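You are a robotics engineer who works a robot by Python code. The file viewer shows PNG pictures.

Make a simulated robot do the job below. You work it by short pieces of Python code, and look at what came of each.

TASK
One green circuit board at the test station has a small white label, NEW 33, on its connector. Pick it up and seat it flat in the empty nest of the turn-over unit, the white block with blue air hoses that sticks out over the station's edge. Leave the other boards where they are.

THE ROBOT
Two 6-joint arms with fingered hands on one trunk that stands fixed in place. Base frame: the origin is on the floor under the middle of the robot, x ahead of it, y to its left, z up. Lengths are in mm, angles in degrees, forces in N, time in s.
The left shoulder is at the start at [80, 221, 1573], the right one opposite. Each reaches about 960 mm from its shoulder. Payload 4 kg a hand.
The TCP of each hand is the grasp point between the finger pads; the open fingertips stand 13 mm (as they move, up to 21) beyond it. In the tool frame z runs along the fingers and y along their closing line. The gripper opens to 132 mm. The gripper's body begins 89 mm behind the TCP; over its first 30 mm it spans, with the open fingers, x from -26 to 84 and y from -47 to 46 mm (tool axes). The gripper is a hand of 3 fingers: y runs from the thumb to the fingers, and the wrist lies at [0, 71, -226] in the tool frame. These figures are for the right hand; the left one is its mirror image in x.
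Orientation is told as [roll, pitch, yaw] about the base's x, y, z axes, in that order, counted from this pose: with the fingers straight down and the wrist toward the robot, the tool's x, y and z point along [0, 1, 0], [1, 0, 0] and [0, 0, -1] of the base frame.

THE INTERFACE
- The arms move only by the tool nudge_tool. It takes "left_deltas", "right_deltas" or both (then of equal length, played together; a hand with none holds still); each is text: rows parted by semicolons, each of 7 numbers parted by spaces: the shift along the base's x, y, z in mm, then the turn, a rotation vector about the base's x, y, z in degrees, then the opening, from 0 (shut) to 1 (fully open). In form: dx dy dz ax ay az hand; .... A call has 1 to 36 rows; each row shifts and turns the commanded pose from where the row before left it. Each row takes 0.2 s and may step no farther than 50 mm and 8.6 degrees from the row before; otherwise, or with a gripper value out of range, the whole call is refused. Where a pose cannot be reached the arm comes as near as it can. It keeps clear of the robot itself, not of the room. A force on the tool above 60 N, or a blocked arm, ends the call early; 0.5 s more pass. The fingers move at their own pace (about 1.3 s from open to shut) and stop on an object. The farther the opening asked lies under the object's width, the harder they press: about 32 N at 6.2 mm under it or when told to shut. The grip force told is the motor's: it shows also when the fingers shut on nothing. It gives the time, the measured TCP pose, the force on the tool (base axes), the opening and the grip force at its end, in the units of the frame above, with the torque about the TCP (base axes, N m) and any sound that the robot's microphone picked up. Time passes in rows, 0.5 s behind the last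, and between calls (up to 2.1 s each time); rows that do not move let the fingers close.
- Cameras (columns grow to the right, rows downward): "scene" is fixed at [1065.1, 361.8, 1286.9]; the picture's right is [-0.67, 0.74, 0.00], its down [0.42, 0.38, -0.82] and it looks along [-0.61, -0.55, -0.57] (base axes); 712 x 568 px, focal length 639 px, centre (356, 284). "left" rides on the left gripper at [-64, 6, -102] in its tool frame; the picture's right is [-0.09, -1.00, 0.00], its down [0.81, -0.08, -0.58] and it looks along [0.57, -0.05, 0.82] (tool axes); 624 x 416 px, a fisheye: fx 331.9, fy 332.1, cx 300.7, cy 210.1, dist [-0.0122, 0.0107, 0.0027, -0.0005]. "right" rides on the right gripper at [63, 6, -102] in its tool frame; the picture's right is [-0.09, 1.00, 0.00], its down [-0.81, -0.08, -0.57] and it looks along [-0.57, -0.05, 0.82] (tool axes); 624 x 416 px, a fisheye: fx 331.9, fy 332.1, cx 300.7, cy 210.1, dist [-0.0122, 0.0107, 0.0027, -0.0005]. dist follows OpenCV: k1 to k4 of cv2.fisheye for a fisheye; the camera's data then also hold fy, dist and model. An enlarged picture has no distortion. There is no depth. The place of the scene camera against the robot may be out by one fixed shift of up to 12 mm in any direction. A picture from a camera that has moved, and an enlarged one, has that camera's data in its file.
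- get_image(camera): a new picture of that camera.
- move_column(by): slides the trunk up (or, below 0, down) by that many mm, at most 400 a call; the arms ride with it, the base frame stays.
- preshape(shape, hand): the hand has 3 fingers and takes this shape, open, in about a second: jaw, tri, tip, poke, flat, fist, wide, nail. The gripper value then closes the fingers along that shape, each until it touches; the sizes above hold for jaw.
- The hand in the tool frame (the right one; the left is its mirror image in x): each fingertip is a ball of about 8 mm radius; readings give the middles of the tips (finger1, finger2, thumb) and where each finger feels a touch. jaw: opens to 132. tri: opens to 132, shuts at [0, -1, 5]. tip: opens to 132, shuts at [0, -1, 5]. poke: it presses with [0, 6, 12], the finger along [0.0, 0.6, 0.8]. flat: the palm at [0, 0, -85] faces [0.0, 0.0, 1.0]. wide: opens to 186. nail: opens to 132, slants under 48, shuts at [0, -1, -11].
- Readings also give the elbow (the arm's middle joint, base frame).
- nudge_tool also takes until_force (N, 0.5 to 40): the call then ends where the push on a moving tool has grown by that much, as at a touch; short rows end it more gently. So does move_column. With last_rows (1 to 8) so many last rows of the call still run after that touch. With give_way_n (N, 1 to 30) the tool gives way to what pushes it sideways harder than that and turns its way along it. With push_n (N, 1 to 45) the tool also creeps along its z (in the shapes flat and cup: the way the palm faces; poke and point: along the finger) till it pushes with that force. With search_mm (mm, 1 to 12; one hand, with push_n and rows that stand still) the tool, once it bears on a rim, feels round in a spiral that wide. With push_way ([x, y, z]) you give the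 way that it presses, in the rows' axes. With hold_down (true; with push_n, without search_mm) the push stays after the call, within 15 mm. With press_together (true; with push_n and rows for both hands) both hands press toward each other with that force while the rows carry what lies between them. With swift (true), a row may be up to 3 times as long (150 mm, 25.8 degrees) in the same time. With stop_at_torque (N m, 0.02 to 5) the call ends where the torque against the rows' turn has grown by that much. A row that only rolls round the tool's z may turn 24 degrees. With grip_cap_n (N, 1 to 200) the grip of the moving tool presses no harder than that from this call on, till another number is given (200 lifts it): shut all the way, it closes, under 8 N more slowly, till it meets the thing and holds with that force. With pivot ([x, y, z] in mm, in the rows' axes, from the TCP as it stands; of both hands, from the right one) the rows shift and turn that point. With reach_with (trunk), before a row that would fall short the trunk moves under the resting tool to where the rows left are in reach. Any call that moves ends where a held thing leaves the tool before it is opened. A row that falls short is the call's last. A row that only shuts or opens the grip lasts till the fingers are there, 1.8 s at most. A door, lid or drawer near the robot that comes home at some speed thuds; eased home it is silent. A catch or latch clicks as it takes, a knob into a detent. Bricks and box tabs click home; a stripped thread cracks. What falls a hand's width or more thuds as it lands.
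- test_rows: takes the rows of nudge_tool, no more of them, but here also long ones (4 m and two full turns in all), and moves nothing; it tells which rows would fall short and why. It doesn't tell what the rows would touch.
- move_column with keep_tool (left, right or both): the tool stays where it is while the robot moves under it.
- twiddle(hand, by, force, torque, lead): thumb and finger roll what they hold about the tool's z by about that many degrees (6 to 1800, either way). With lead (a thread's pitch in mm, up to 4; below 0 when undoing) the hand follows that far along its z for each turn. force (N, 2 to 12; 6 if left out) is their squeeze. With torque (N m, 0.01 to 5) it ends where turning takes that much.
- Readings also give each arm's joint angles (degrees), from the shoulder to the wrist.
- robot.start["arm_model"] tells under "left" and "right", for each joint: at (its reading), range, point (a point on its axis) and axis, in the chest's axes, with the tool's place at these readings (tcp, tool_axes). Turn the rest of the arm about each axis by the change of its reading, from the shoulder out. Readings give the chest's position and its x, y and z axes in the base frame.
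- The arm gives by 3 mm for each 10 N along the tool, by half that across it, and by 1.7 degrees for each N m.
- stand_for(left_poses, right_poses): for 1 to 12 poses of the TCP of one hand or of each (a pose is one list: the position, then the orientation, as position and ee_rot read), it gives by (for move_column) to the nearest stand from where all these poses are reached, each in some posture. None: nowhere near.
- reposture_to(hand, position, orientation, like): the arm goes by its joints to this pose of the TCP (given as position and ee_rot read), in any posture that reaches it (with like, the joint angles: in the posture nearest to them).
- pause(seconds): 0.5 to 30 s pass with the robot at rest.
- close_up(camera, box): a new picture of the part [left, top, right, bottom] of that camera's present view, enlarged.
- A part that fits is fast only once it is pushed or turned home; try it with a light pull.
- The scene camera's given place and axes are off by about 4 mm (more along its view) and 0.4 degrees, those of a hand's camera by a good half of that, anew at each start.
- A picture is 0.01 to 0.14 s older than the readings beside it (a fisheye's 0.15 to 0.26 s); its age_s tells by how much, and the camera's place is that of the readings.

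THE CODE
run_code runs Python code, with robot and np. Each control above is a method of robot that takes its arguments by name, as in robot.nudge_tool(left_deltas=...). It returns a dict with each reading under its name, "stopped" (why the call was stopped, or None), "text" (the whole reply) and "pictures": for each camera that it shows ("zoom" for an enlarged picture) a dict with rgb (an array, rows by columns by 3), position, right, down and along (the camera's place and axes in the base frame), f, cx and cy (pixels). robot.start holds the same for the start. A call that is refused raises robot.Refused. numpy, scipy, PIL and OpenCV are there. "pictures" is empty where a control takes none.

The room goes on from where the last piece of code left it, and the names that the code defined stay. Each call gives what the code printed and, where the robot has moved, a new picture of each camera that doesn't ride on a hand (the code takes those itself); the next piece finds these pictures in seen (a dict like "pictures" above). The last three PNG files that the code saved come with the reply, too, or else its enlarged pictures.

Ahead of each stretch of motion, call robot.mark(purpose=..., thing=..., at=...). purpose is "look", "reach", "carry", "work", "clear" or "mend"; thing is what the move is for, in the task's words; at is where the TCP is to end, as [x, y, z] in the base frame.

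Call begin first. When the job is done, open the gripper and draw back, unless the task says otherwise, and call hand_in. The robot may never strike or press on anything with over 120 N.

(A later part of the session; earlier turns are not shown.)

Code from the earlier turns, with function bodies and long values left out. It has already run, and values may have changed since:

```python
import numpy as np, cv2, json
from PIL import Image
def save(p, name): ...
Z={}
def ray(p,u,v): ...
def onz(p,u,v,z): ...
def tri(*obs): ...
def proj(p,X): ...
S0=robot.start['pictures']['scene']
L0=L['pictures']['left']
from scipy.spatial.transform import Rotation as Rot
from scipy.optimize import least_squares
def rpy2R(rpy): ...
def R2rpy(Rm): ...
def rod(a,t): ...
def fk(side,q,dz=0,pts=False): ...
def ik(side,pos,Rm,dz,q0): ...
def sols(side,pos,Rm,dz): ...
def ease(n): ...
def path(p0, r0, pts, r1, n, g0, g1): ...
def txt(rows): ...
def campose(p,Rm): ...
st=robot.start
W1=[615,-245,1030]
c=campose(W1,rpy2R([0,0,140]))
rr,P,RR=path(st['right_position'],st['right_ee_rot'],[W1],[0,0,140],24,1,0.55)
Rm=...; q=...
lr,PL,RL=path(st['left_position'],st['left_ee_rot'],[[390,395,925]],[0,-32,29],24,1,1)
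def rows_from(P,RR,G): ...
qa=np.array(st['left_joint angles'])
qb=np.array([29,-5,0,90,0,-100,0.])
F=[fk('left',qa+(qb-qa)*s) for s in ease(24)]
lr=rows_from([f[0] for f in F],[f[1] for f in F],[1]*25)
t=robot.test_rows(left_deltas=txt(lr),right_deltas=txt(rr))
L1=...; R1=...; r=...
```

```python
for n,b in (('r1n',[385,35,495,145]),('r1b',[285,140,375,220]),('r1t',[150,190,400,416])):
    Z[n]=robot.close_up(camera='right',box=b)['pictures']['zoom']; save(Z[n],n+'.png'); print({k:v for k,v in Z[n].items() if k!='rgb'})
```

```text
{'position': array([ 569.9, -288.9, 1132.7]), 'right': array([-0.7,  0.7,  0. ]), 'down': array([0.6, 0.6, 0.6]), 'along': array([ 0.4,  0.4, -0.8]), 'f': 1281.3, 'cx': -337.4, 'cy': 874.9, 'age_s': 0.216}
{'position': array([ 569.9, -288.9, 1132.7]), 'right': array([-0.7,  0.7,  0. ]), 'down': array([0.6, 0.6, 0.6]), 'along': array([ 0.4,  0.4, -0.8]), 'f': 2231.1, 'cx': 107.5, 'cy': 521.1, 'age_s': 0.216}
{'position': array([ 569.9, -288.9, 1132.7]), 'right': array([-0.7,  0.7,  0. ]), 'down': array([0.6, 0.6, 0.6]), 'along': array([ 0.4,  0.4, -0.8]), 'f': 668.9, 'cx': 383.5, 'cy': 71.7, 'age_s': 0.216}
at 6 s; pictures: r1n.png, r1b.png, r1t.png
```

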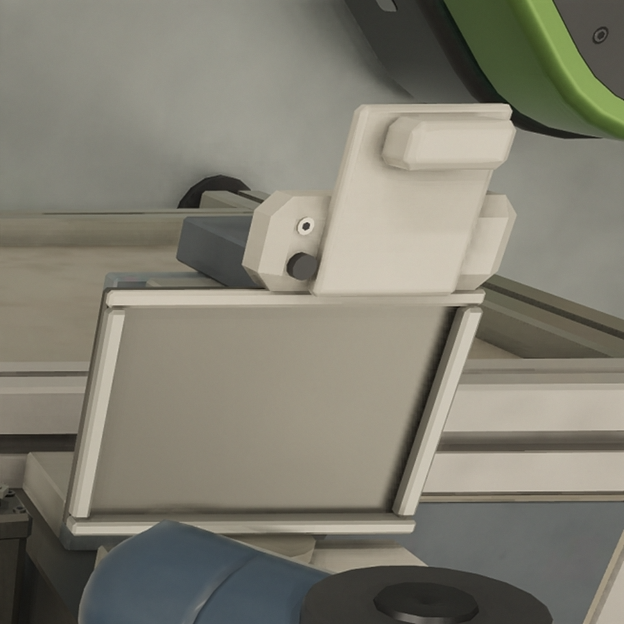

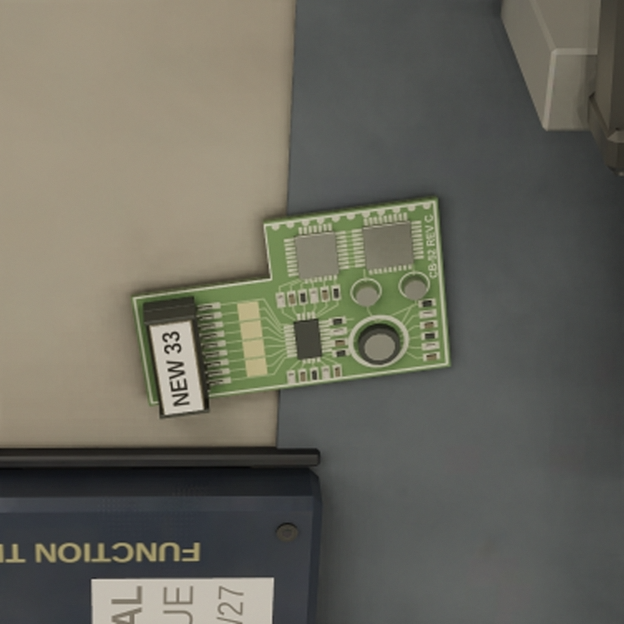

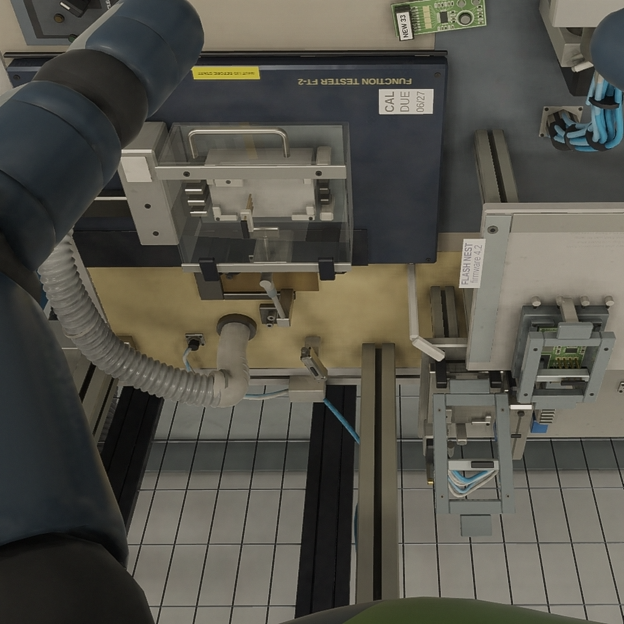

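```python
pairs={'nFL':((Z['n6'],100,149),(Z['r1n'],124,307)),'nFR':((Z['n6'],582,136),(Z['r1n'],466,307)),'nNL':((Z['n6'],111,312),(Z['r1n'],90,520)),
'screw':((Z['n6'],305,55),(Z['r1n'],306,226)),'knob':((Z['n6'],313,69),(Z['r1n'],303,265)),
'b0':((Z['z0'],119,419),(Z['r1b'],149,405)),'b1':((Z['z0'],525,349),(Z['r1b'],451,366)),'b2':((Z['z0'],486,149),(Z['r1b'],437,198)),'b3':((Z['z0'],277,183),(Z['r1b'],263,222)),'b4':((Z['z0'],286,248),(Z['r1b'],270,278)),'b5':((Z['z0'],107,276),(Z['r1b'],133,297)),
'c0':((Z['z0'],118,250),(Z['r1b'],147,322)),'c1':((Z['z0'],184,240),(Z['r1b'],196,316)),'c2':((Z['z0'],196,363),(Z['r1b'],209,412)),'c3':((Z['z0'],130,372),(Z['r1b'],160,418)),
'tscrew':((Z['z0'],299,504),(Z['r1b'],287,532))}
for k,o in pairs.items(): print(k,*tri(*o))
for n,b in (('r1u',[350,100,450,200]),('r1v',[350,170,450,270]),('r1w',[395,60,485,135])):
    Z[n]=robot.close_up(camera='right',box=b)['pictures']['zoom']; save(Z[n],n+'.png')
```

```text
nFL [ 530.5 -150.5  775.8] [5.26129688993183, 5.261296889931835]
nFR [467.3 -86.2 774.9] [5.465755986837122, 5.465755986837062]
nNL [ 569.6 -111.1  779.3] [5.012866971363502, 5.012866971363505]
screw [ 488.6 -136.4  781.8] [5.393762495686374, 5.393762495686312]
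knob [ 494.1 -129.9  784.2] [5.499438525568886, 5.499438525568824]
b0 [792.4 -46.2 605.5] [3.5199741467371104, 3.5199741467371513]
b1 [724.9   4.4 605.6] [3.961416281015451, 3.9614162810153126]
b2 [694.  -37.6 606. ] [4.080559947729774, 4.080559947729834]
b3 [730.9 -65.2 606.2] [3.8642937749507267, 3.864293774950621]
b4 [741.1 -51.4 605.8] [3.897328908919382, 3.897328908919515]
b5 [771.2 -74.1 606.3] [3.2884726787123104, 3.288472678712132]
c0 [769.9 -70.5 617. ] [3.1742661749750587, 3.174266174974834]
c1 [759.2 -62.2 616.9] [3.589463940331662, 3.5894639403317505]
c2 [777.7 -37.9 616.6] [3.6318414442330624, 3.631841444233071]
c3 [788.3 -46.2 616.9] [3.6283544271748056, 3.6283544271746844]
tscrew [787.9   4.2 621.3] [3.7005782054626555, 3.7005782054623513]
at 6 s; pictures: r1u.png, r1v.png, r1w.png
```

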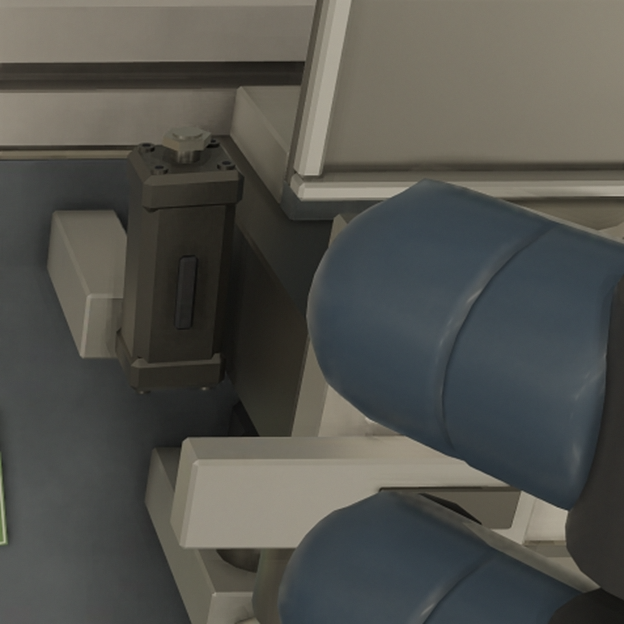

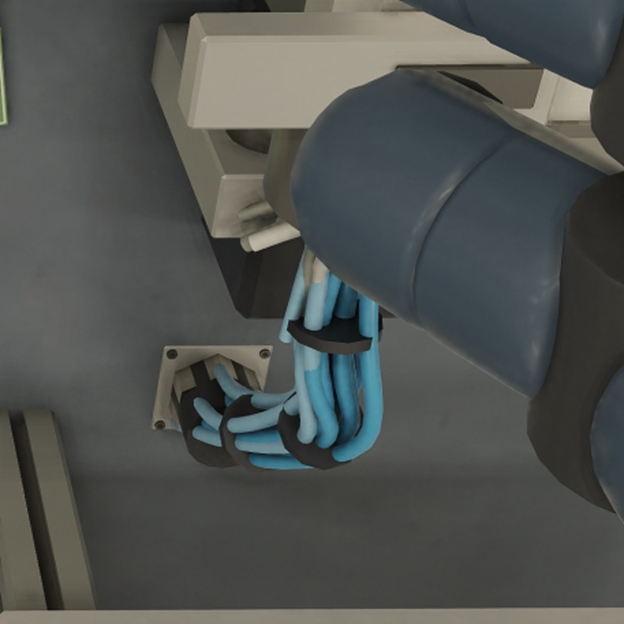

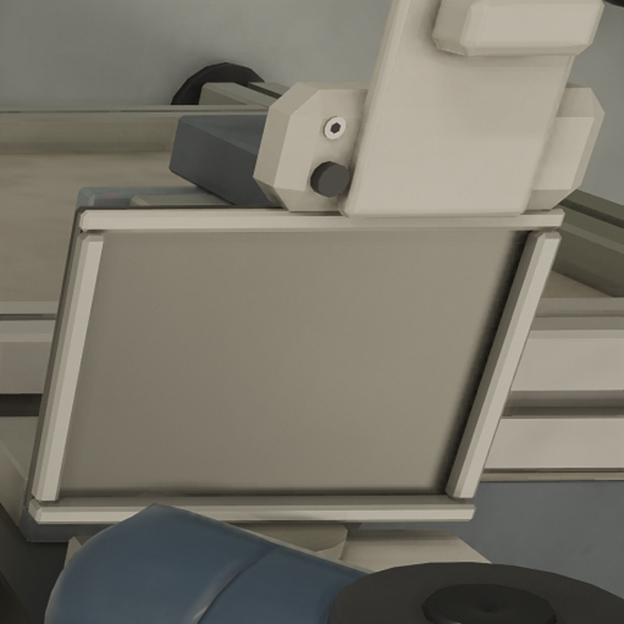

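```python
r1=r
Z['f1']=robot.close_up(camera='scene',box=[160,10,310,130])['pictures']['zoom']
im=Z['f1']['rgb'].copy()
Rm=rpy2R(r['right_ee_rot'])
tips=[np.array(r['right_position'])+Rm@np.array(t) for t in r['right_fingertips']]
for t in tips:
    u,v=proj(Z['f1'],t)[0]; d=(t-Z['f1']['position'])@Z['f1']['along']
    print(t,u,v,d)
    cv2.circle(im,(int(u),int(v)),int(8*Z['f1']['f']/d),(255,0,0),1)
Image.fromarray(im).save('f1.png')
for k,(u,v) in {'barL':(79,356),'barLn':(79,409),'barR':(386,349),'blkFR':(553,286),'blkNR':(598,498),'cyl':(290,440),'clamp':(385,52)}.items():
    print(k,[onz(Z['z1'],u,v,z).round() for z in (790,810,830)])
print('bar',tri((Z['z1'],79,356),(Z['r1u'],190,462)),tri((Z['z1'],79,409),(Z['r1u'],186,546)))
print('clamp',tri((Z['z1'],345,52),(Z['r1n'],412,122)),tri((Z['z1'],321,93),(Z['r1n'],358,106)),tri((Z['z1'],330,172),(Z['r1n'],316,293)))
```

```text
[ 571.8 -226.4 1025.8] 510.5263821321745 443.3651701703269 773.5725757148895
[ 587.5 -206.9 1024.5] 515.6423592167366 482.0112183029744 754.0421972456684
[ 649.7 -274.8 1025. ] 145.30343238853288 481.0332376188119 753.0608693024661
barL [array([ 603., -108.,  790.]), array([621., -89., 810.]), array([640., -70., 830.])]
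barLn [array([618., -93., 790.]), array([636., -74., 810.]), array([654., -56., 830.])]
barR [array([548., -52., 790.]), array([569., -35., 810.]), array([590., -18., 830.])]
blkFR [array([498., -37., 790.]), array([521., -21., 810.]), array([543.,  -5., 830.])]
blkNR [array([560.,  24., 790.]), array([580.,  38., 810.]), array([601.,  51., 830.])]
cyl [array([593., -45., 790.]), array([612., -29., 810.]), array([631., -13., 830.])]
clamp [array([ 438., -144.,  790.]), array([ 463., -124.,  810.]), array([ 488., -103.,  830.])]
bar (array([623.8, -93.7, 807.1]), [5.277431787203351, 5.277431787203539]) (array([637.7, -78.5, 807.1]), [4.114379012320322, 4.1143790123203905])
clamp (array([ 463.5, -144.9,  797.9]), [6.2774923240183815, 6.277492324018201]) (array([ 466.6, -150.9,  783.2]), [6.179473995505762, 6.179473995505753]) (array([ 495.3, -121.7,  783.8]), [5.128110537685323, 5.128110537685229])
at 6 s; pictures: f1.png
```

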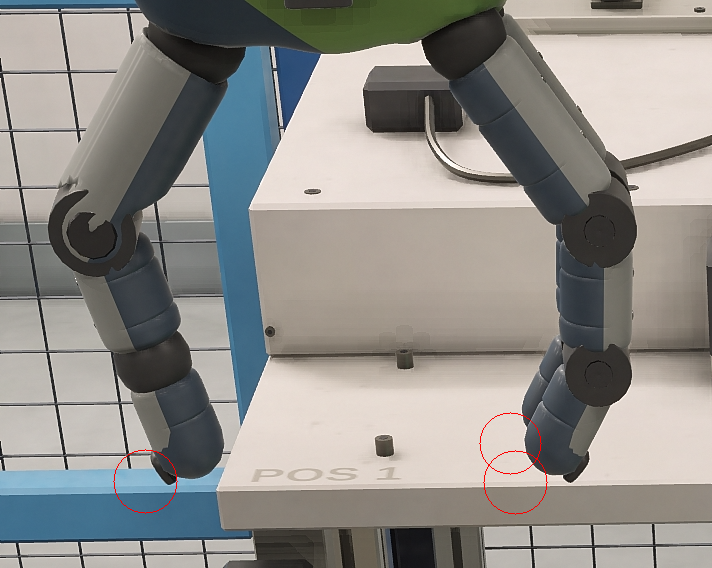

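```python
def adj(p,x):
    Rm=np.stack([p['right'],p['down'],p['along']],1).astype(float)
    q=dict(p); R2=Rm@Rot.from_rotvec(np.radians(x[3:6])).as_matrix()
    q['position']=np.array(p['position'])+Rm@x[:3]; q['right'],q['down'],q['along']=R2.T
    return q
OBS=[] # (point, cam, view, pic, u, v, sigma px)
def add(n,cam,view,pic,u,v,s=1.5): OBS.append((n,cam,view,pic,u,v,s))
for k,(a,b) in pairs.items():
    s=4 if k[0]=='n' else 1.5
    add(k,'scene','s',*a,s); add(k,'right','r1',*b,s*0.7)
for k,(a,b) in {'corner':((Z['a'],291,47),(Z['b'],388,250)),'cc2':((Z['a'],319,111),(Z['b'],292,323)),'mat':((Z['a'],220,118),(Z['b'],245,226)),'dscrew':((Z['a'],452,506),(Z['c'],416,511))}.items():
    add(k,'scene','s',*a,2); add(k,'left','l0',*b,2)
add('fscrew','right','r1',Z['r1t'],492,230,1); add('fscrew','left','l0',Z['f'],323,17,1.5); add('fscrew','scene','s',Z['z3'],332,554,1)
add('pl1','right','r1',Z['r1v'],265,354,1.5); add('pl1','left','l0',Z['c'],253,121,1.5)
KNOWN={'t2':tips[1],'t3':tips[2]}
add('t2','scene','s',Z['f1'],556,443,5); add('t3','scene','s',Z['f1'],192,446,5)
def bundle(OBS,extra=None,verbose=True):
    cams=['scene','right','left']; views=sorted({o[2] for o in OBS if o[2]!='s'}); names=sorted({o[0] for o in OBS if o[0] not in KNOWN})
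    X0=[tri(*[(o[3],o[4],o[5]) for o in OBS if o[0]==n])[0] for n in names]
    nv=len(views); x0=np.r_[np.zeros(18+6*nv),np.ravel(X0)]
    def unpack(x):
        C={c:x[6*i:6*i+6] for i,c in enumerate(cams)}; V={v:x[18+6*i:24+6*i] for i,v in enumerate(views)}; V['s']=np.zeros(6)
        Pn={n:x[18+6*nv+3*i:21+6*nv+3*i] for i,n in enumerate(names)}; Pn.update(KNOWN); return C,V,Pn
    def f(x,parts=False):
        C,V,Pn=unpack(x); res=[]; cache={}
        for n,c,v,p,u,w,s in OBS:
            key=id(p)
            if key not in cache: cache[key]=adj(p,C[c]+V[v])
            res.append((proj(cache[key],Pn[n])[0]-[u,w])/s)
        if parts: return res
        res.append(C['scene']/[8,8,8,.3,.3,.3]); res+= [C[c]/[1.5,1.5,2,.2,.2,.2] for c in ('right','left')]
        res+=[V[v]/[.4,.4,.4,.12,.12,.12] for v in views]
        if extra: res.append(np.array(extra(Pn)))
        return np.concatenate(res)
    s=least_squares(f,x0,loss='soft_l1',f_scale=2)
    C,V,Pn=unpack(s.x)
    if verbose:
        with np.printoptions(precision=2):
            print(C);print(V)
        for o,e in zip(OBS,f(s.x,True)):
            if np.abs(e).max()>2: print('  big',o[0],o[2],e*o[6])
    return C,V,Pn
def flat(Pn):
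    zb=np.array([Pn['b%d'%i][2] for i in range(6)]);zc=np.array([Pn['c%d'%i][2] for i in range(4)])
    return np.r_[(zb-zb.mean())/.3,(zc-zc.mean())/.3,(Pn['corner'][2]-Pn['cc2'][2])/.5]
C,V,Pn=bundle(OBS,flat)
def uv(p): return np.array([(p[1]-p[0])/2**.5,(p[0]+p[1])/2**.5,p[2]])
for n,p in Pn.items(): print(n,p,uv(p))
```

```text
{'scene': array([-7.43,  8.52,  1.98,  0.  , -0.21, -0.13]), 'right': array([-1.14, -0.32,  0.09,  0.05, -0.11, -0.13]), 'left': array([-0.25,  0.68, -0.79, -0.05, -0.08,  0.05])}
{'l0': array([-0.02,  0.05, -0.03, -0.02, -0.03,  0.02]), 'r1': array([-0.08, -0.02,  0.  ,  0.02, -0.04, -0.05]), 's': array([0., 0., 0., 0., 0., 0.])}
b0 [799.3 -48.  598.5] [-599.1  531.3  598.5]
b1 [731.1   2.4 598.6] [-515.3  518.7  598.6]
b2 [700.2 -39.9 598.6] [-523.3  466.9  598.6]
b3 [737.4 -67.4 598.6] [-569.1  473.8  598.6]
b4 [747.6 -53.5 598.6] [-566.5  490.8  598.6]
b5 [778.1 -76.1 598.7] [-604.   496.4  598.7]
c0 [776.7 -72.4 609.6] [-600.4  498.1  609.6]
c1 [765.9 -64.2 609.6] [-587.   496.2  609.6]
c2 [784.5 -39.7 609.6] [-582.8  526.7  609.6]
c3 [795.2 -48.  609.7] [-596.2  528.4  609.7]
cc2 [372.8 163.4 596. ] [-148.1  379.2  596. ]
corner [342.4 133.3 596. ] [-147.9  336.4  596. ]
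dscrew [627.7 307.6 716.4] [-226.3  661.3  716.4]
fscrew [831.8 106.3 717.2] [-513.   663.3  717.2]
knob [ 498.8 -133.5  777.6] [-447.1  258.3  777.6]
mat [409.1 130.7 596.3] [-196.9  381.7  596.3]
nFL [ 535.4 -153.9  768.7] [-487.4  269.8  768.7]
nFR [472.  -89.9 768.9] [-397.3  270.1  768.9]
nNL [ 574.9 -114.   772.4] [-487.1  325.9  772.4]
pl1 [729.1 147.7 596.1] [-411.1  620.   596.1]
screw [ 493.3 -140.1  775.2] [-447.8  249.7  775.2]
tscrew [794.6   2.6 614.7] [-560.   563.7  614.7]
t2 [ 587.5 -206.9 1024.5] [-561.7  269.1 1024.5]
t3 [ 649.7 -274.8 1025. ] [-653.7  265.1 1025. ]
at 6 s; pictures: none, as the robot has not moved
```

```python
con=np.mean([Pn['c%d'%i] for i in range(4)],0); print(con)
for dz in (-500,-505,-510,-515,-520,-530):
    for z in (612,680):
        q,e=ik('right',np.array([con[0],con[1],z]),rpy2R([0,0,143.5]),dz,[-18,60,0,26,-35,-65,-116]);pp=fk('right',q,dz,True)[2]
        print(dz,z,q,round(e,1),'elbow',pp[3],'j5',pp[4],'wrist',pp[5],uv(pp[5]))
sc=lambda p: adj(p,C['scene']); rc=lambda p,v: adj(p,C['right']+V[v])
print('bar',[uv(tri(*o)[0]) for o in (((sc(Z['z1']),79,356),(rc(Z['r1u'],'r1'),190,462)),((sc(Z['z1']),79,409),(rc(Z['r1u'],'r1'),186,546)))])
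print('clamp',uv(tri((sc(Z['z1']),345,52),(rc(Z['r1n'],'r1'),412,122))[0]))
print('box',tri((L0,333,343),(L1,163,257)),tri((L0,247,287),(L1,153,55)))
q=r['right_joint angles']
for dz in (0,-100,-200):
    q,e=ik('right',np.array(r['right_position']),rpy2R(r['right_ee_rot']),dz,q);print(dz,q,e)
```

```text
[780.6 -56.1 609.6]
-500 612 [ -17.7   58.4    0.    26.1  -35.7  -63.4 -115.4] 0.0 elbow [ 402.8 -116.7  908.1] j5 [503.2 -84.6 859.8] wrist [723.7 -14.  837.6] [-521.6  501.8  837.6]
-500 680 [ -17.7   56.1    0.    42.2  -32.7  -74.8 -123.7] 0.0 elbow [ 396.  -118.8  894.1] j5 [504.4 -84.2 872.2] wrist [723.7 -14.  905.6] [-521.6  501.8  905.6]
-505 612 [ -17.7   57.9    0.    28.1  -35.3  -64.6 -116.3] 0.0 elbow [ 401.2 -117.2  899.7] j5 [502.7 -84.7 854.1] wrist [723.7 -14.  837.6] [-521.6  501.8  837.6]
-505 680 [ -17.7   56.1    0.    42.9  -32.6  -75.5 -124.1] 0.0 elbow [ 396.2 -118.8  889.5] j5 [504.9 -84.  869.1] wrist [723.7 -14.  905.6] [-521.6  501.8  905.6]
-510 612 [ -17.7   57.4    0.    29.8  -34.9  -65.7 -117.2] 0.0 elbow [ 400.  -117.6  892.1] j5 [502.4 -84.8 848.9] wrist [723.7 -14.  837.6] [-521.6  501.8  837.6]
-510 680 [ -17.7   56.2    0.    43.6  -32.5  -76.1 -124.5] 0.0 elbow [ 396.4 -118.7  884.9] j5 [505.4 -83.9 866.1] wrist [723.7 -14.  905.6] [-521.6  501.8  905.6]
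-515 612 [ -17.7   57.1    0.    31.3  -34.6  -66.6 -117.9] 0.0 elbow [ 399.  -117.9  885. ] j5 [502.2 -84.9 844. ] wrist [723.7 -14.  837.6] [-521.6  501.8  837.6]
-515 680 [ -17.7   56.3    0.    44.2  -32.4  -76.7 -124.9] 0.0 elbow [ 396.7 -118.6  880.5] j5 [505.9 -83.7 863.1] wrist [723.7 -14.  905.6] [-521.6  501.8  905.6]
-520 612 [ -17.7   56.8    0.    32.7  -34.4  -67.6 -118.6] 0.0 elbow [ 398.2 -118.1  878.4] j5 [502.2 -84.9 839.5] wrist [723.7 -14.  837.6] [-521.6  501.8  837.6]
-520 680 [ -17.7   56.4    0.    44.8  -32.3  -77.3 -125.3] 0.0 elbow [ 397.1 -118.5  876.1] j5 [506.4 -83.5 860.2] wrist [723.7 -14.  905.6] [-521.6  501.8  905.6]
-530 612 [ -17.7   56.4    0.    35.2  -33.9  -69.3 -119.8] 0.0 elbow [ 397.  -118.5  866. ] j5 [502.2 -84.9 831.1] wrist [723.7 -14.  837.6] [-521.6  501.8  837.6]
-530 680 [ -17.7   56.7    0.    46.   -32.2  -78.5 -126.1] 0.0 elbow [ 397.8 -118.3  867.7] j5 [507.5 -83.2 854.6] wrist [723.7 -14.  905.6] [-521.6  501.8  905.6]
bar [array([-512.9,  377.5,  800.4]), array([-512. ,  398.3,  800.6])]
clamp [-436.2  225.8  791.6]
box (array([494.7, 671. , 765.9]), [38.564177410313846, 38.56417741031368]) (array([649.6, 529.9, 719.5]), [1.0826430112892804, 1.0826430112893797])
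0 [  -2.5   15.9    0.    86.2  -27.1  -72.7 -136.3] 1.317395430118236e-12
-100 [  -2.5   19.5    0.    98.1  -25.9  -86.6 -143.3] 2.9212708144068034e-12
-200 [  -2.5   26.8    0.   105.4  -26.2  -99.7 -149.7] 5.835721082525857e-13
at 6 s; pictures: none, as the robot has not moved
```

```python
def brief(r,side='right'):
    print('t',r['t'],'stopped',r['stopped'])
    for k in ('position','ee_rot','wrist_force','wrist_torque','opening','finger_force','fingertips','joint angles','elbow'): print(' ',k,r[side+'_'+k])
    print('  chest',r['chest position'],[ (k,v) for k,v in r.items() if 'touch' in k or 'sound' in k])
robot.mark(purpose='reach',thing='board NEW 33',at=[781,-56,612])
r=robot.move_column(by=-200,keep_tool='right'); print(r['text'])
W2=[778,-58,985]
rr,P,RR=path(r['right_position'],r['right_ee_rot'],[W2],[0,0,143.5],12,0.55,0.3)
print(np.abs(np.array(rr)).max(0))
print(robot.test_rows(right_deltas=txt(rr))['text'])
R2=robot.get_image(camera='right')['pictures']['right'];save(R2,'R2.png')
```

```text
t: 9.7
left_position: [408.1, 402.6, 693.3]
left_ee_rot: [0.1, -24.9, 28.7]
left_wrist_force: [-0.5, 0.0, -0.1]
left_wrist_torque: [0.0, -0.02, 0.01]
left_opening: 131.9
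left_finger_force: 0.1
left_shape: jaw
left_fingertips: [[-11.4, 74.3, 4.3], [12.3, 73.8, 4.3], [0.1, -75.3, 3.7]]
left_joint angles: [29.0, -5.1, 0.0, 90.2, -0.1, -100.1, -0.3]
left_elbow: [83.6, 224.6, 994.0]
right_position: [613.4, -245.3, 1032.3]
right_ee_rot: [0.3, -0.1, 140.0]
right_wrist_force: [0.4, 0.5, 0.9]
right_wrist_torque: [0.0, -0.01, -0.02]
right_opening: 73.7
right_finger_force: 0.2
right_shape: jaw
right_fingertips: [[12.8, 44.2, 5.0], [-12.2, 44.7, 6.2], [-0.2, -46.6, 5.4]]
right_joint angles: [-2.6, 26.5, 0.0, 106.3, -26.2, -100.0, -149.8]
right_elbow: [281.3, -213.2, 1053.9]
trunk travel left (down, up): [-625.0, 215.0]
chest position: [2.9, 0.4, 1373.5]
chest axes: [[1.0, 0.0, -0.0023], [0.0, 1.0, -0.0003], [0.0023, 0.0003, 1.0]]
[18.3 20.8  5.3  0.   0.   0.4  0.5]
every row is in reach
right fingertips at the last pose, as now bent (base frame): [[736.0, -41.0, 979.0], [750.0, -21.0, 979.0], [815.0, -85.0, 979.0]]
at 10 s; pictures: scene, R2.png
```

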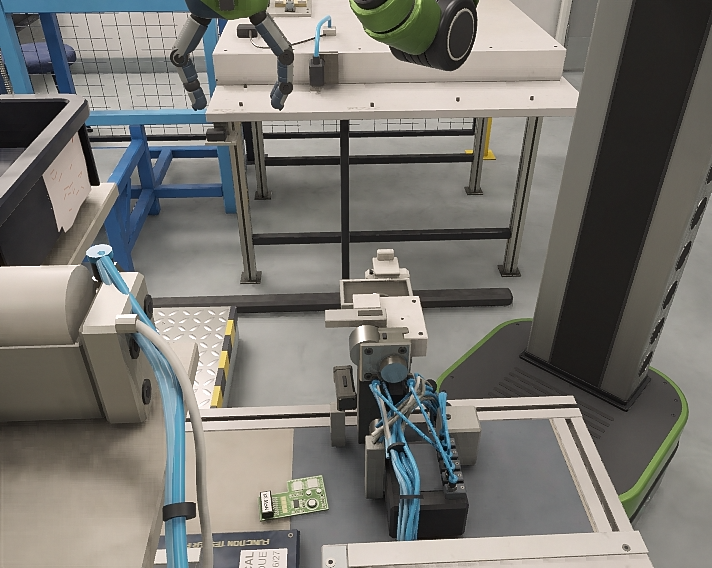

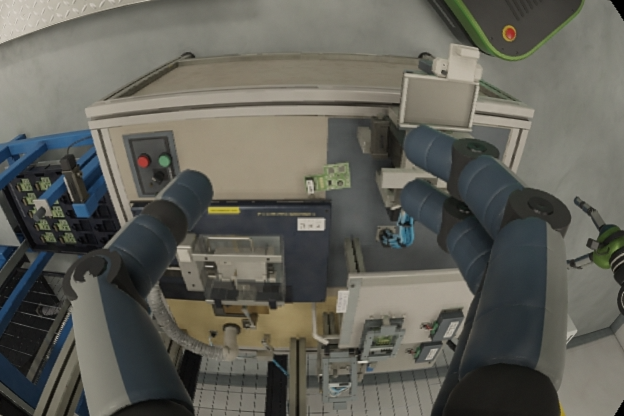

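```python
im=cv2.resize(R2['rgb'],None,fx=1.5,fy=1.5)
Sc=sc(S0)
for (u,v),col in (((195,342),(255,0,0)),((100,250),(0,255,0)),((140,275),(255,255,0)),((20,270),(255,0,255))):
    o,d=ray(Sc,u,v)
    for dep in (350,400,450,500,550,600,650):
        X=o+d*dep/(d@Sc['along']); a,b=proj(R2,X)[0]
        print((u,v),dep,X.round(),round(a),round(b),' dist to hand axis',np.hypot(*(X[:2]-[778,-58])).round())
        cv2.circle(im,(int(a*1.5),int(b*1.5)),3,col,-1); cv2.putText(im,str(dep),(int(a*1.5)+4,int(b*1.5)),0,.4,col)
Image.fromarray(im).save('ov.png')
Z['el']=robot.close_up(camera='scene',box=[330,0,500,136])['pictures']['zoom'];save(Z['el'],'el.png')
```

```text
(195, 342) 350 [ 932.  112. 1053.] 321 478  dist to hand axis 229.0
(195, 342) 400 [ 912.   77. 1021.] 314 454  dist to hand axis 190.0
(195, 342) 450 [892.  41. 989.] 307 427  dist to hand axis 151.0
(195, 342) 500 [872.   6. 957.] 298 396  dist to hand axis 114.0
(195, 342) 550 [852. -29. 925.] 290 362  dist to hand axis 80.0
(195, 342) 600 [832. -64. 892.] 281 325  dist to hand axis 54.0
(195, 342) 650 [ 812. -100.  860.] 271 286  dist to hand axis 54.0
(100, 250) 350 [ 946.   54. 1095.] 286 502  dist to hand axis 202.0
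(100, 250) 400 [ 928.   11. 1069.] 270 481  dist to hand axis 165.0
(100, 250) 450 [ 910.  -33. 1042.] 253 455  dist to hand axis 134.0
(100, 250) 500 [ 892.  -76. 1016.] 234 425  dist to hand axis 115.0
(100, 250) 550 [ 874. -120.  990.] 213 389  dist to hand axis 114.0
(100, 250) 600 [ 856. -163.  963.] 192 348  dist to hand axis 131.0
(100, 250) 650 [ 838. -207.  937.] 170 301  dist to hand axis 160.0
(140, 275) 350 [ 937.   75. 1084.] 301 496  dist to hand axis 208.0
(140, 275) 400 [ 918.   35. 1056.] 290 473  dist to hand axis 168.0
(140, 275) 450 [ 898.   -5. 1028.] 277 448  dist to hand axis 131.0
(140, 275) 500 [ 879.  -46. 1000.] 263 417  dist to hand axis 102.0
(140, 275) 550 [860. -86. 972.] 247 382  dist to hand axis 86.0
(140, 275) 600 [ 840. -127.  944.] 231 342  dist to hand axis 93.0
(140, 275) 650 [ 821. -167.  916.] 214 298  dist to hand axis 117.0
(20, 270) 350 [ 980.   26. 1086.] 254 495  dist to hand axis 219.0
(20, 270) 400 [ 967.  -22. 1058.] 233 472  dist to hand axis 192.0
(20, 270) 450 [ 954.  -69. 1031.] 210 444  dist to hand axis 176.0
(20, 270) 500 [ 940. -117. 1003.] 185 411  dist to hand axis 173.0
(20, 270) 550 [ 927. -164.  976.] 160 374  dist to hand axis 183.0
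(20, 270) 600 [ 914. -212.  948.] 135 333  dist to hand axis 205.0
(20, 270) 650 [ 901. -259.  920.] 112 289  dist to hand axis 236.0
at 10 s; pictures: ov.png, el.png
```

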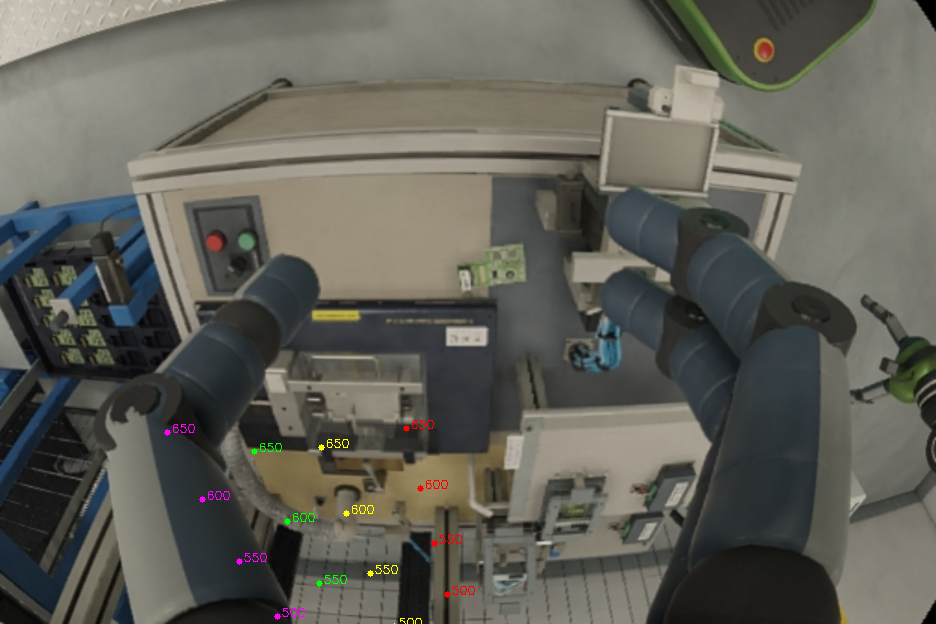

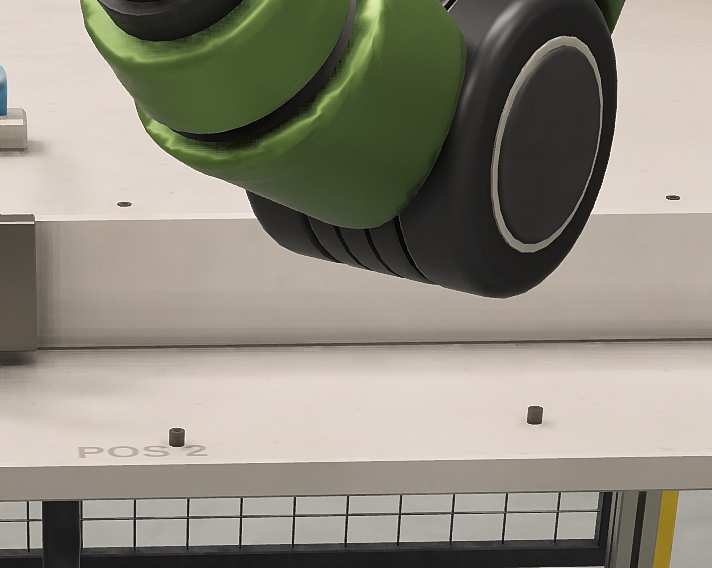

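```python
r=robot.nudge_tool(right_deltas=txt(rr)); brief(r); r3=r
R3=robot.get_image(camera='right')['pictures']['right'];save(R3,'R3.png')
Z['fa']=robot.close_up(camera='scene',box=[130,0,480,280])['pictures']['zoom'];save(Z['fa'],'fa.png')
```

```text
t 12.5 stopped None
  position [776.1, -57.6, 984.0]
  ee_rot [-0.1, 0.3, 143.5]
  wrist_force [-0.4, 0.2, 0.4]
  wrist_torque [0.05, -0.01, 0.02]
  opening 40.0
  finger_force 0.1
  fingertips [[11.5, 28.4, 4.8], [-11.9, 28.1, 4.9], [0.3, -29.9, 3.9]]
  joint angles [-17.8, 53.7, 0.0, 47.4, -32.4, -76.9, -125.0]
  elbow [388.5, -122.3, 1181.1]
  chest [4.6, 1.5, 1372.1] []
at 13 s; pictures: scene, R3.png, fa.png
```

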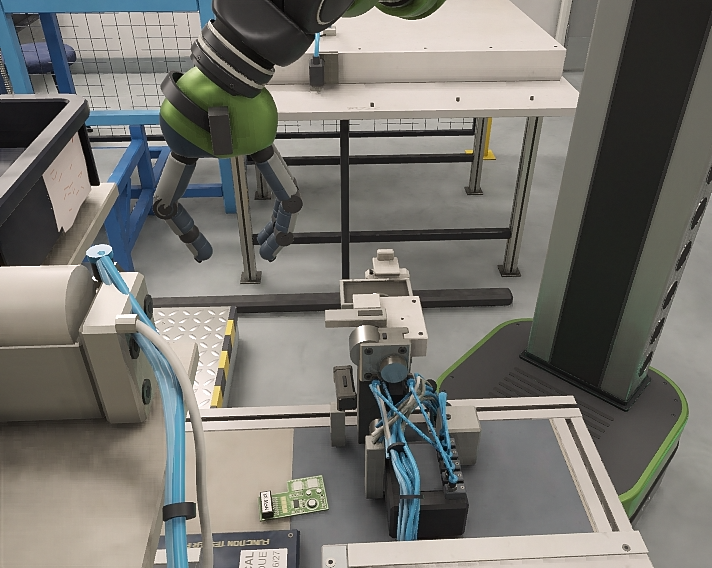

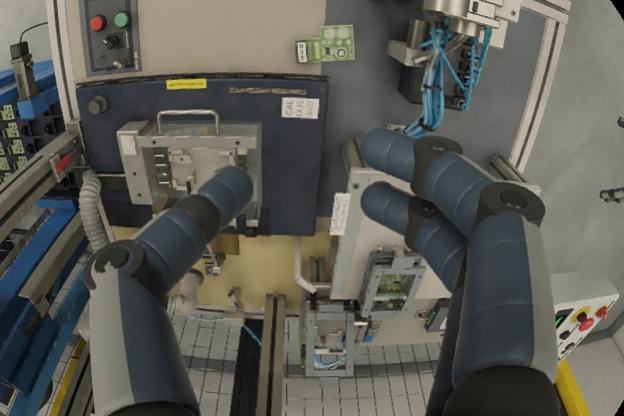

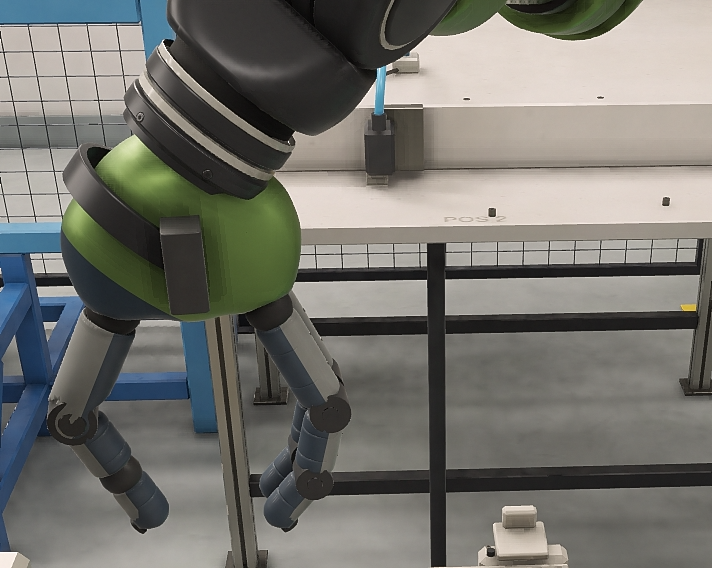

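```python
for n,b in (('r3b',[285,5,365,85]),('r3u',[380,0,530,130])):
    Z[n]=robot.close_up(camera='right',box=b)['pictures']['zoom']; save(Z[n],n+'.png')
Z['f3']=robot.close_up(camera='scene',box=[170,190,310,302])['pictures']['zoom']
im=Z['f3']['rgb'].copy()
Rm=rpy2R(r['right_ee_rot'])
tips3=[np.array(r['right_position'])+Rm@np.array(t) for t in r['right_fingertips']]
for t in tips3:
    u,v=proj(sc(Z['f3']),t)[0]; d=(t-Z['f3']['position'])@Z['f3']['along']
    print(t,u,v,d)
    cv2.circle(im,(int(u),int(v)),int(8*Z['f3']['f']/d),(255,0,0),1)
Image.fromarray(im).save('f3.png')
print(proj(rc(Z['r3b'],'r1'),[Pn[k] for k in ('b0','b1','b2','b3','b4','b5','c0','c1','c2','c3')]))
```

```text
[746.5 -50.  979. ] 491.768469683948 218.4440833754341 596.4683364924057
[760.6 -31.3 979. ] 500.9668698183732 283.96274589479424 577.60268118148
[800.  -75.6 980.3] 167.29700467111627 275.9442642833204 577.2026064554972
[[121.3 475.6]
 [485.6 439.5]
 [487.1 173.2]
 [272.6 196.4]
 [276.8 286.9]
 [107.4 304.4]
 [122.1 320.1]
 [183.7 314.6]
 [193.1 467.4]
 [133.8 471.9]]
at 13 s; pictures: r3b.png, r3u.png, f3.png
```

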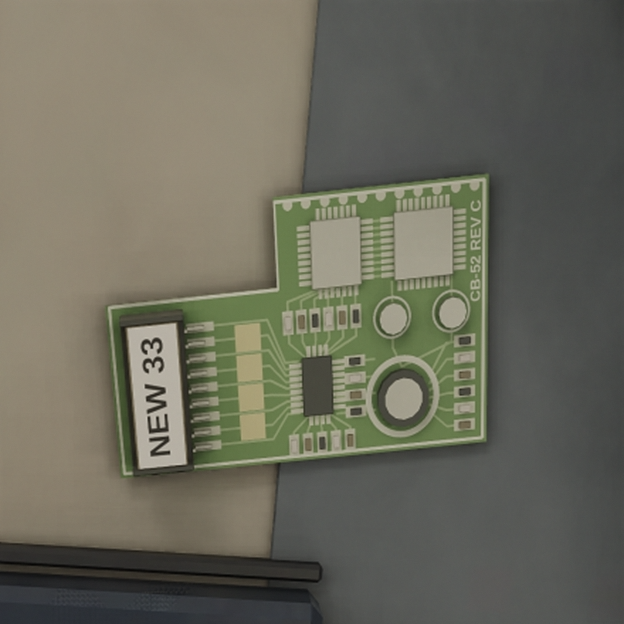

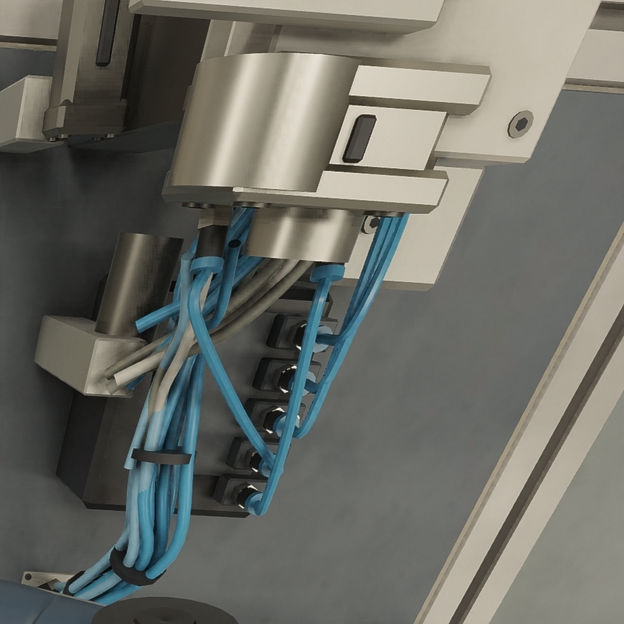

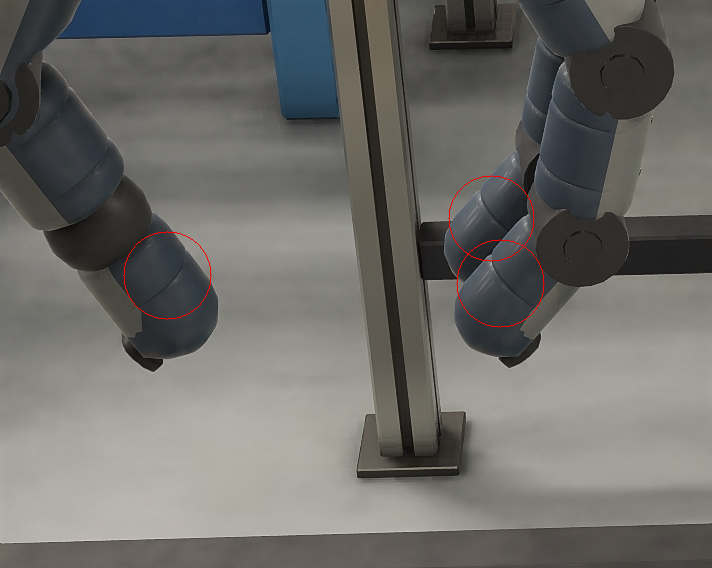

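```python
for nm,rr_,pic in (('r1',r1,R1),('r3',r3,R3)):
    Rm=rpy2R(rr_['right_ee_rot']); print(nm,'cam in tool',Rm.T@(pic['position']-np.array(rr_['right_position'])))
    im=cv2.resize(pic['rgb'],None,fx=2,fy=2,interpolation=cv2.INTER_CUBIC)
    for t in rr_['right_fingertips']:
        X=np.array(rr_['right_position'])+Rm@np.array(t); u,v=proj(pic,X)[0]; d=np.linalg.norm(X-pic['position'])
        cv2.circle(im,(int(u*2),int(v*2)),int(2*8*332/d),(255,0,0),1)
    Image.fromarray(im[150:550,250:1000]).save('tip_%s.png'%nm)
print(proj(sc(Z['f1']),tips))
```

```text
r1 cam in tool [  62.4    5.8 -101.8]
r3 cam in tool [  61.8    5.1 -101.4]
[[551.6 407.4]
 [557.4 445.2]
 [186.6 443.7]]
at 13 s; pictures: tip_r1.png, tip_r3.png
```

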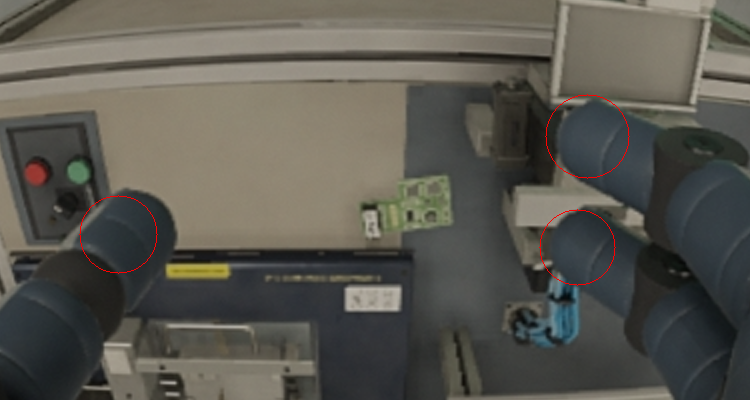

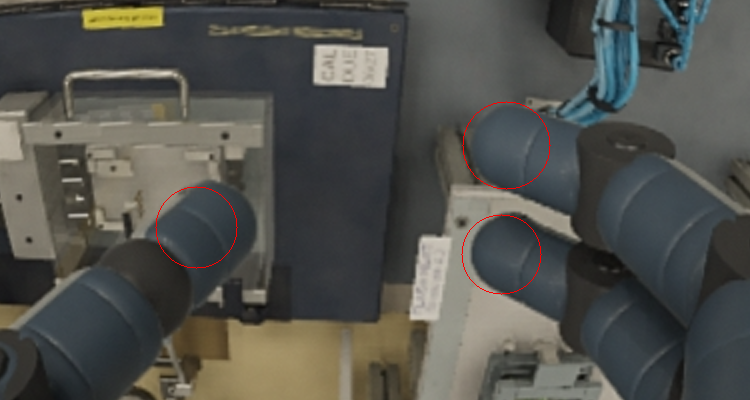

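```python
for k,(u,v) in {'b0':(122,477),'b1':(488,442),'b2':(488,174),'b3':(273,199),'b4':(277,288),'b5':(107,306),'c0':(122,320),'c1':(183,315),'c2':(193,468),'c3':(134,473)}.items(): add(k,'right','r3',Z['r3b'],u,v,1.5)
r=robot.move_column(by=-290); brief(r); print(r['left_position'],r['left_wrist_force']); r4=r
R4=robot.get_image(camera='right')['pictures']['right'];save(R4,'R4.png')
Z['fa']=robot.close_up(camera='scene',box=[200,150,560,438])['pictures']['zoom'];save(Z['fa'],'fa.png')
Z['r4b']=robot.close_up(camera='right',box=[260,20,460,180])['pictures']['zoom'];save(Z['r4b'],'r4b.png')
```

```text
t 16.6 stopped None
  position [777.9, -57.0, 693.8]
  ee_rot [-0.2, 0.3, 143.5]
  wrist_force [0.1, -0.2, -0.9]
  wrist_torque [0.0, -0.02, 0.05]
  opening 40.0
  finger_force 0.1
  fingertips [[11.5, 28.4, 4.8], [-11.9, 28.1, 4.9], [0.3, -29.9, 3.9]]
  joint angles [-17.8, 53.9, 0.0, 47.1, -32.4, -76.7, -124.9]
  elbow [390.5, -121.6, 894.7]
  chest [3.4, 1.1, 1084.1] []
[407.4, 401.7, 403.5] [-0.5, -1.1, -1.0]
at 17 s; pictures: scene, R4.png, fa.png, r4b.png
```

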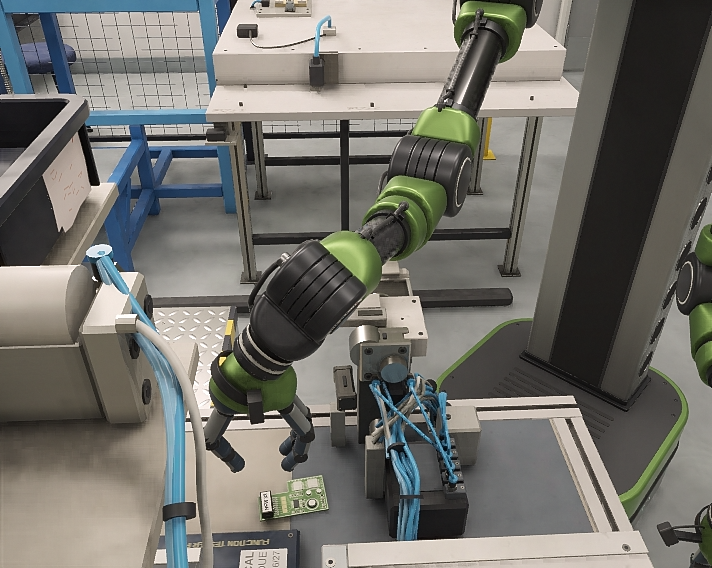

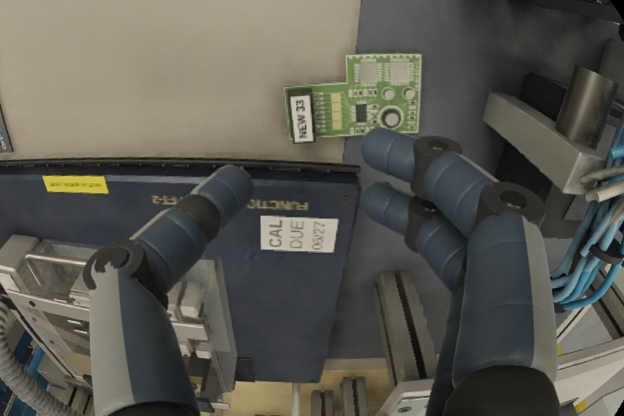

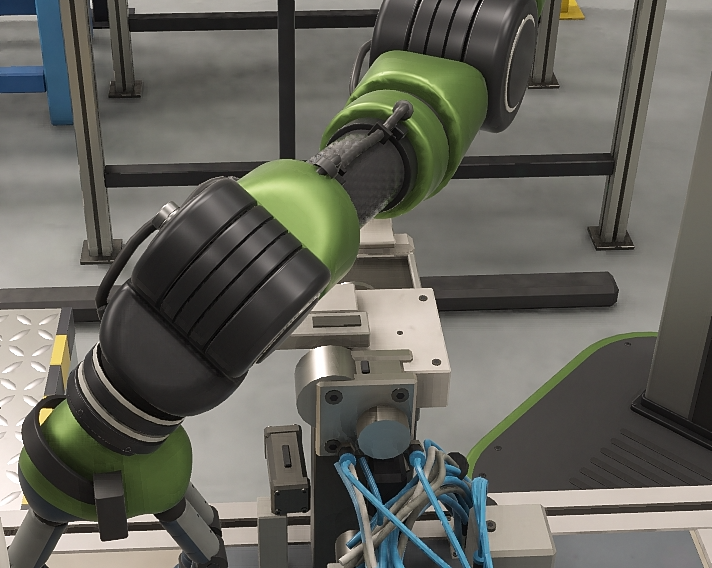

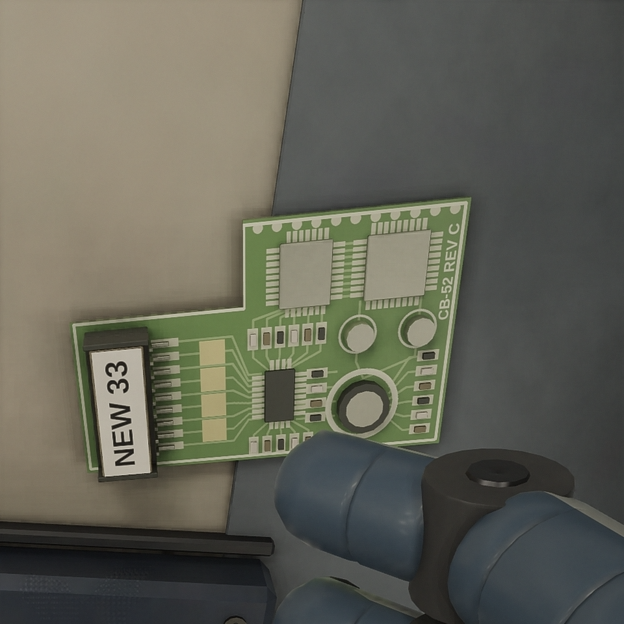

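```python
Z['r4c']=robot.close_up(camera='right',box=[270,75,345,150])['pictures']['zoom'];save(Z['r4c'],'r4c.png')
for k,(u,v) in {'b0':(89,471),'b1':(438,443),'b2':(471,198),'b3':(243,222),'b4':(243,307),'b5':(72,323),'c0':(85,347),'c1':(147,343),'c2':(157,477),'c3':(99,482)}.items(): add(k,'right','r4',Z['r4b'],u,v,1.2)
add('ascrew','right','r3',Z['r3u'],520,125,1);add('ascrew','scene','s',Z['z1'],563,474,1.5)
add('sens','right','r3',Z['r3u'],361,138,2);add('sens','scene','s',Z['z1'],379,485,3)
KNOWN.update({'t32':tips3[1],'t33':tips3[2]})
add('t32','scene','s',Z['f3'],497,314,12); add('t33','scene','s',Z['f3'],176,316,12)
OBS=[o if o[0] not in ('t2','t3') else o[:6]+(9,) for o in OBS]
C,V,Pn=bundle(OBS,flat)
for n,p in Pn.items(): print(n,p,uv(p))
con=np.mean([Pn['c%d'%i] for i in range(4)],0); print(con)
Rm=rpy2R(r['right_ee_rot'])
for k in ('b0','b1','b2','b3','b4','b5','c0','c1','c2','c3'): print(k,Rm.T@(Pn[k]-r['right_position']))
print(np.degrees(np.arctan2(*(Pn['b1']-Pn['b0'])[[1,0]])))
```

```text
{'scene': array([-7.74,  2.44,  4.87, -0.27, -0.2 , -0.16]), 'right': array([-1.14, -0.37, -0.43,  0.02, -0.09, -0.15]), 'left': array([ 0.07,  0.67, -2.45, -0.01, -0.11,  0.1 ])}
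{'l0': array([ 0.01,  0.05, -0.08, -0.  , -0.04,  0.03]), 'r1': array([-0.02,  0.05, -0.06, -0.03, -0.01, -0.01]), 'r3': array([-0.03, -0.12,  0.05,  0.09, -0.01, -0.02]), 'r4': array([-0.02,  0.04, -0.  , -0.04, -0.01, -0.02]), 's': array([0., 0., 0., 0., 0., 0.])}
ascrew [574.9  11.5 792.6] [-398.3  414.7  792.6]
b0 [798.1 -48.4 601.6] [-598.6  530.1  601.6]
b1 [730.4   1.8 601.8] [-515.2  517.8  601.8]
b2 [699.5 -40.3 601.8] [-523.1  466.1  601.8]
b3 [736.7 -67.6 601.8] [-568.7  473.1  601.8]
b4 [746.8 -54.  601.7] [-566.2  489.9  601.7]
b5 [777.1 -76.4 601.8] [-603.5  495.4  601.8]
c0 [775.8 -72.8 612.8] [-600.   497.1  612.8]
c1 [765.2 -64.7 612.8] [-586.8  495.4  612.8]
c2 [783.5 -40.2 612.8] [-582.4  525.5  612.8]
c3 [794.2 -48.4 613. ] [-595.8  527.3  613. ]
cc2 [373.2 162.2 598.7] [-149.2  378.6  598.7]
corner [342.9 132.3 598.7] [-149.   336.   598.7]
dscrew [627.2 305.5 720.4] [-227.5  659.5  720.4]
fscrew [830.2 104.9 720.4] [-512.9  661.2  720.4]
knob [ 498.9 -133.8  779.6] [-447.3  258.2  779.6]
mat [409.4 129.6 599.1] [-197.8  381.1  599.1]
nFL [ 535.4 -154.1  770.7] [-487.5  269.6  770.7]
nFR [472.2 -90.4 771. ] [-397.8  270.   771. ]
nNL [ 574.7 -114.4  774.7] [-487.2  325.5  774.7]
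pl1 [728.2 146.2 599.8] [-411.5  618.3  599.8]
screw [ 493.4 -140.3  777.2] [-448.1  249.6  777.2]
sens [609.9 -15.7 795.7] [-442.4  420.1  795.7]
tscrew [793.5   1.9 618. ] [-559.8  562.4  618. ]
t2 [ 587.5 -206.9 1024.5] [-561.7  269.1 1024.5]
t3 [ 649.7 -274.8 1025. ] [-653.7  265.1 1025. ]
t32 [760.6 -31.3 979. ] [-560.   515.7  979. ]
t33 [800.  -75.6 980.3] [-619.1  512.2  980.3]
[779.7 -56.5 612.9]
b0 [-18.6 -10.7  92.3]
b1 [-18.7  73.6  91.7]
b2 [33.6 73.4 91.5]
b3 [33.4 27.3 91.8]
b4 [16.4 27.3 91.9]
b5 [ 16.4 -10.4  92. ]
c0 [14.3 -7.3 81. ]
c1 [14.   6.1 80.9]
c2 [-16.5   5.9  81. ]
c3 [-16.3  -7.6  80.9]
143.42510522488993
at 17 s; pictures: r4c.png
```

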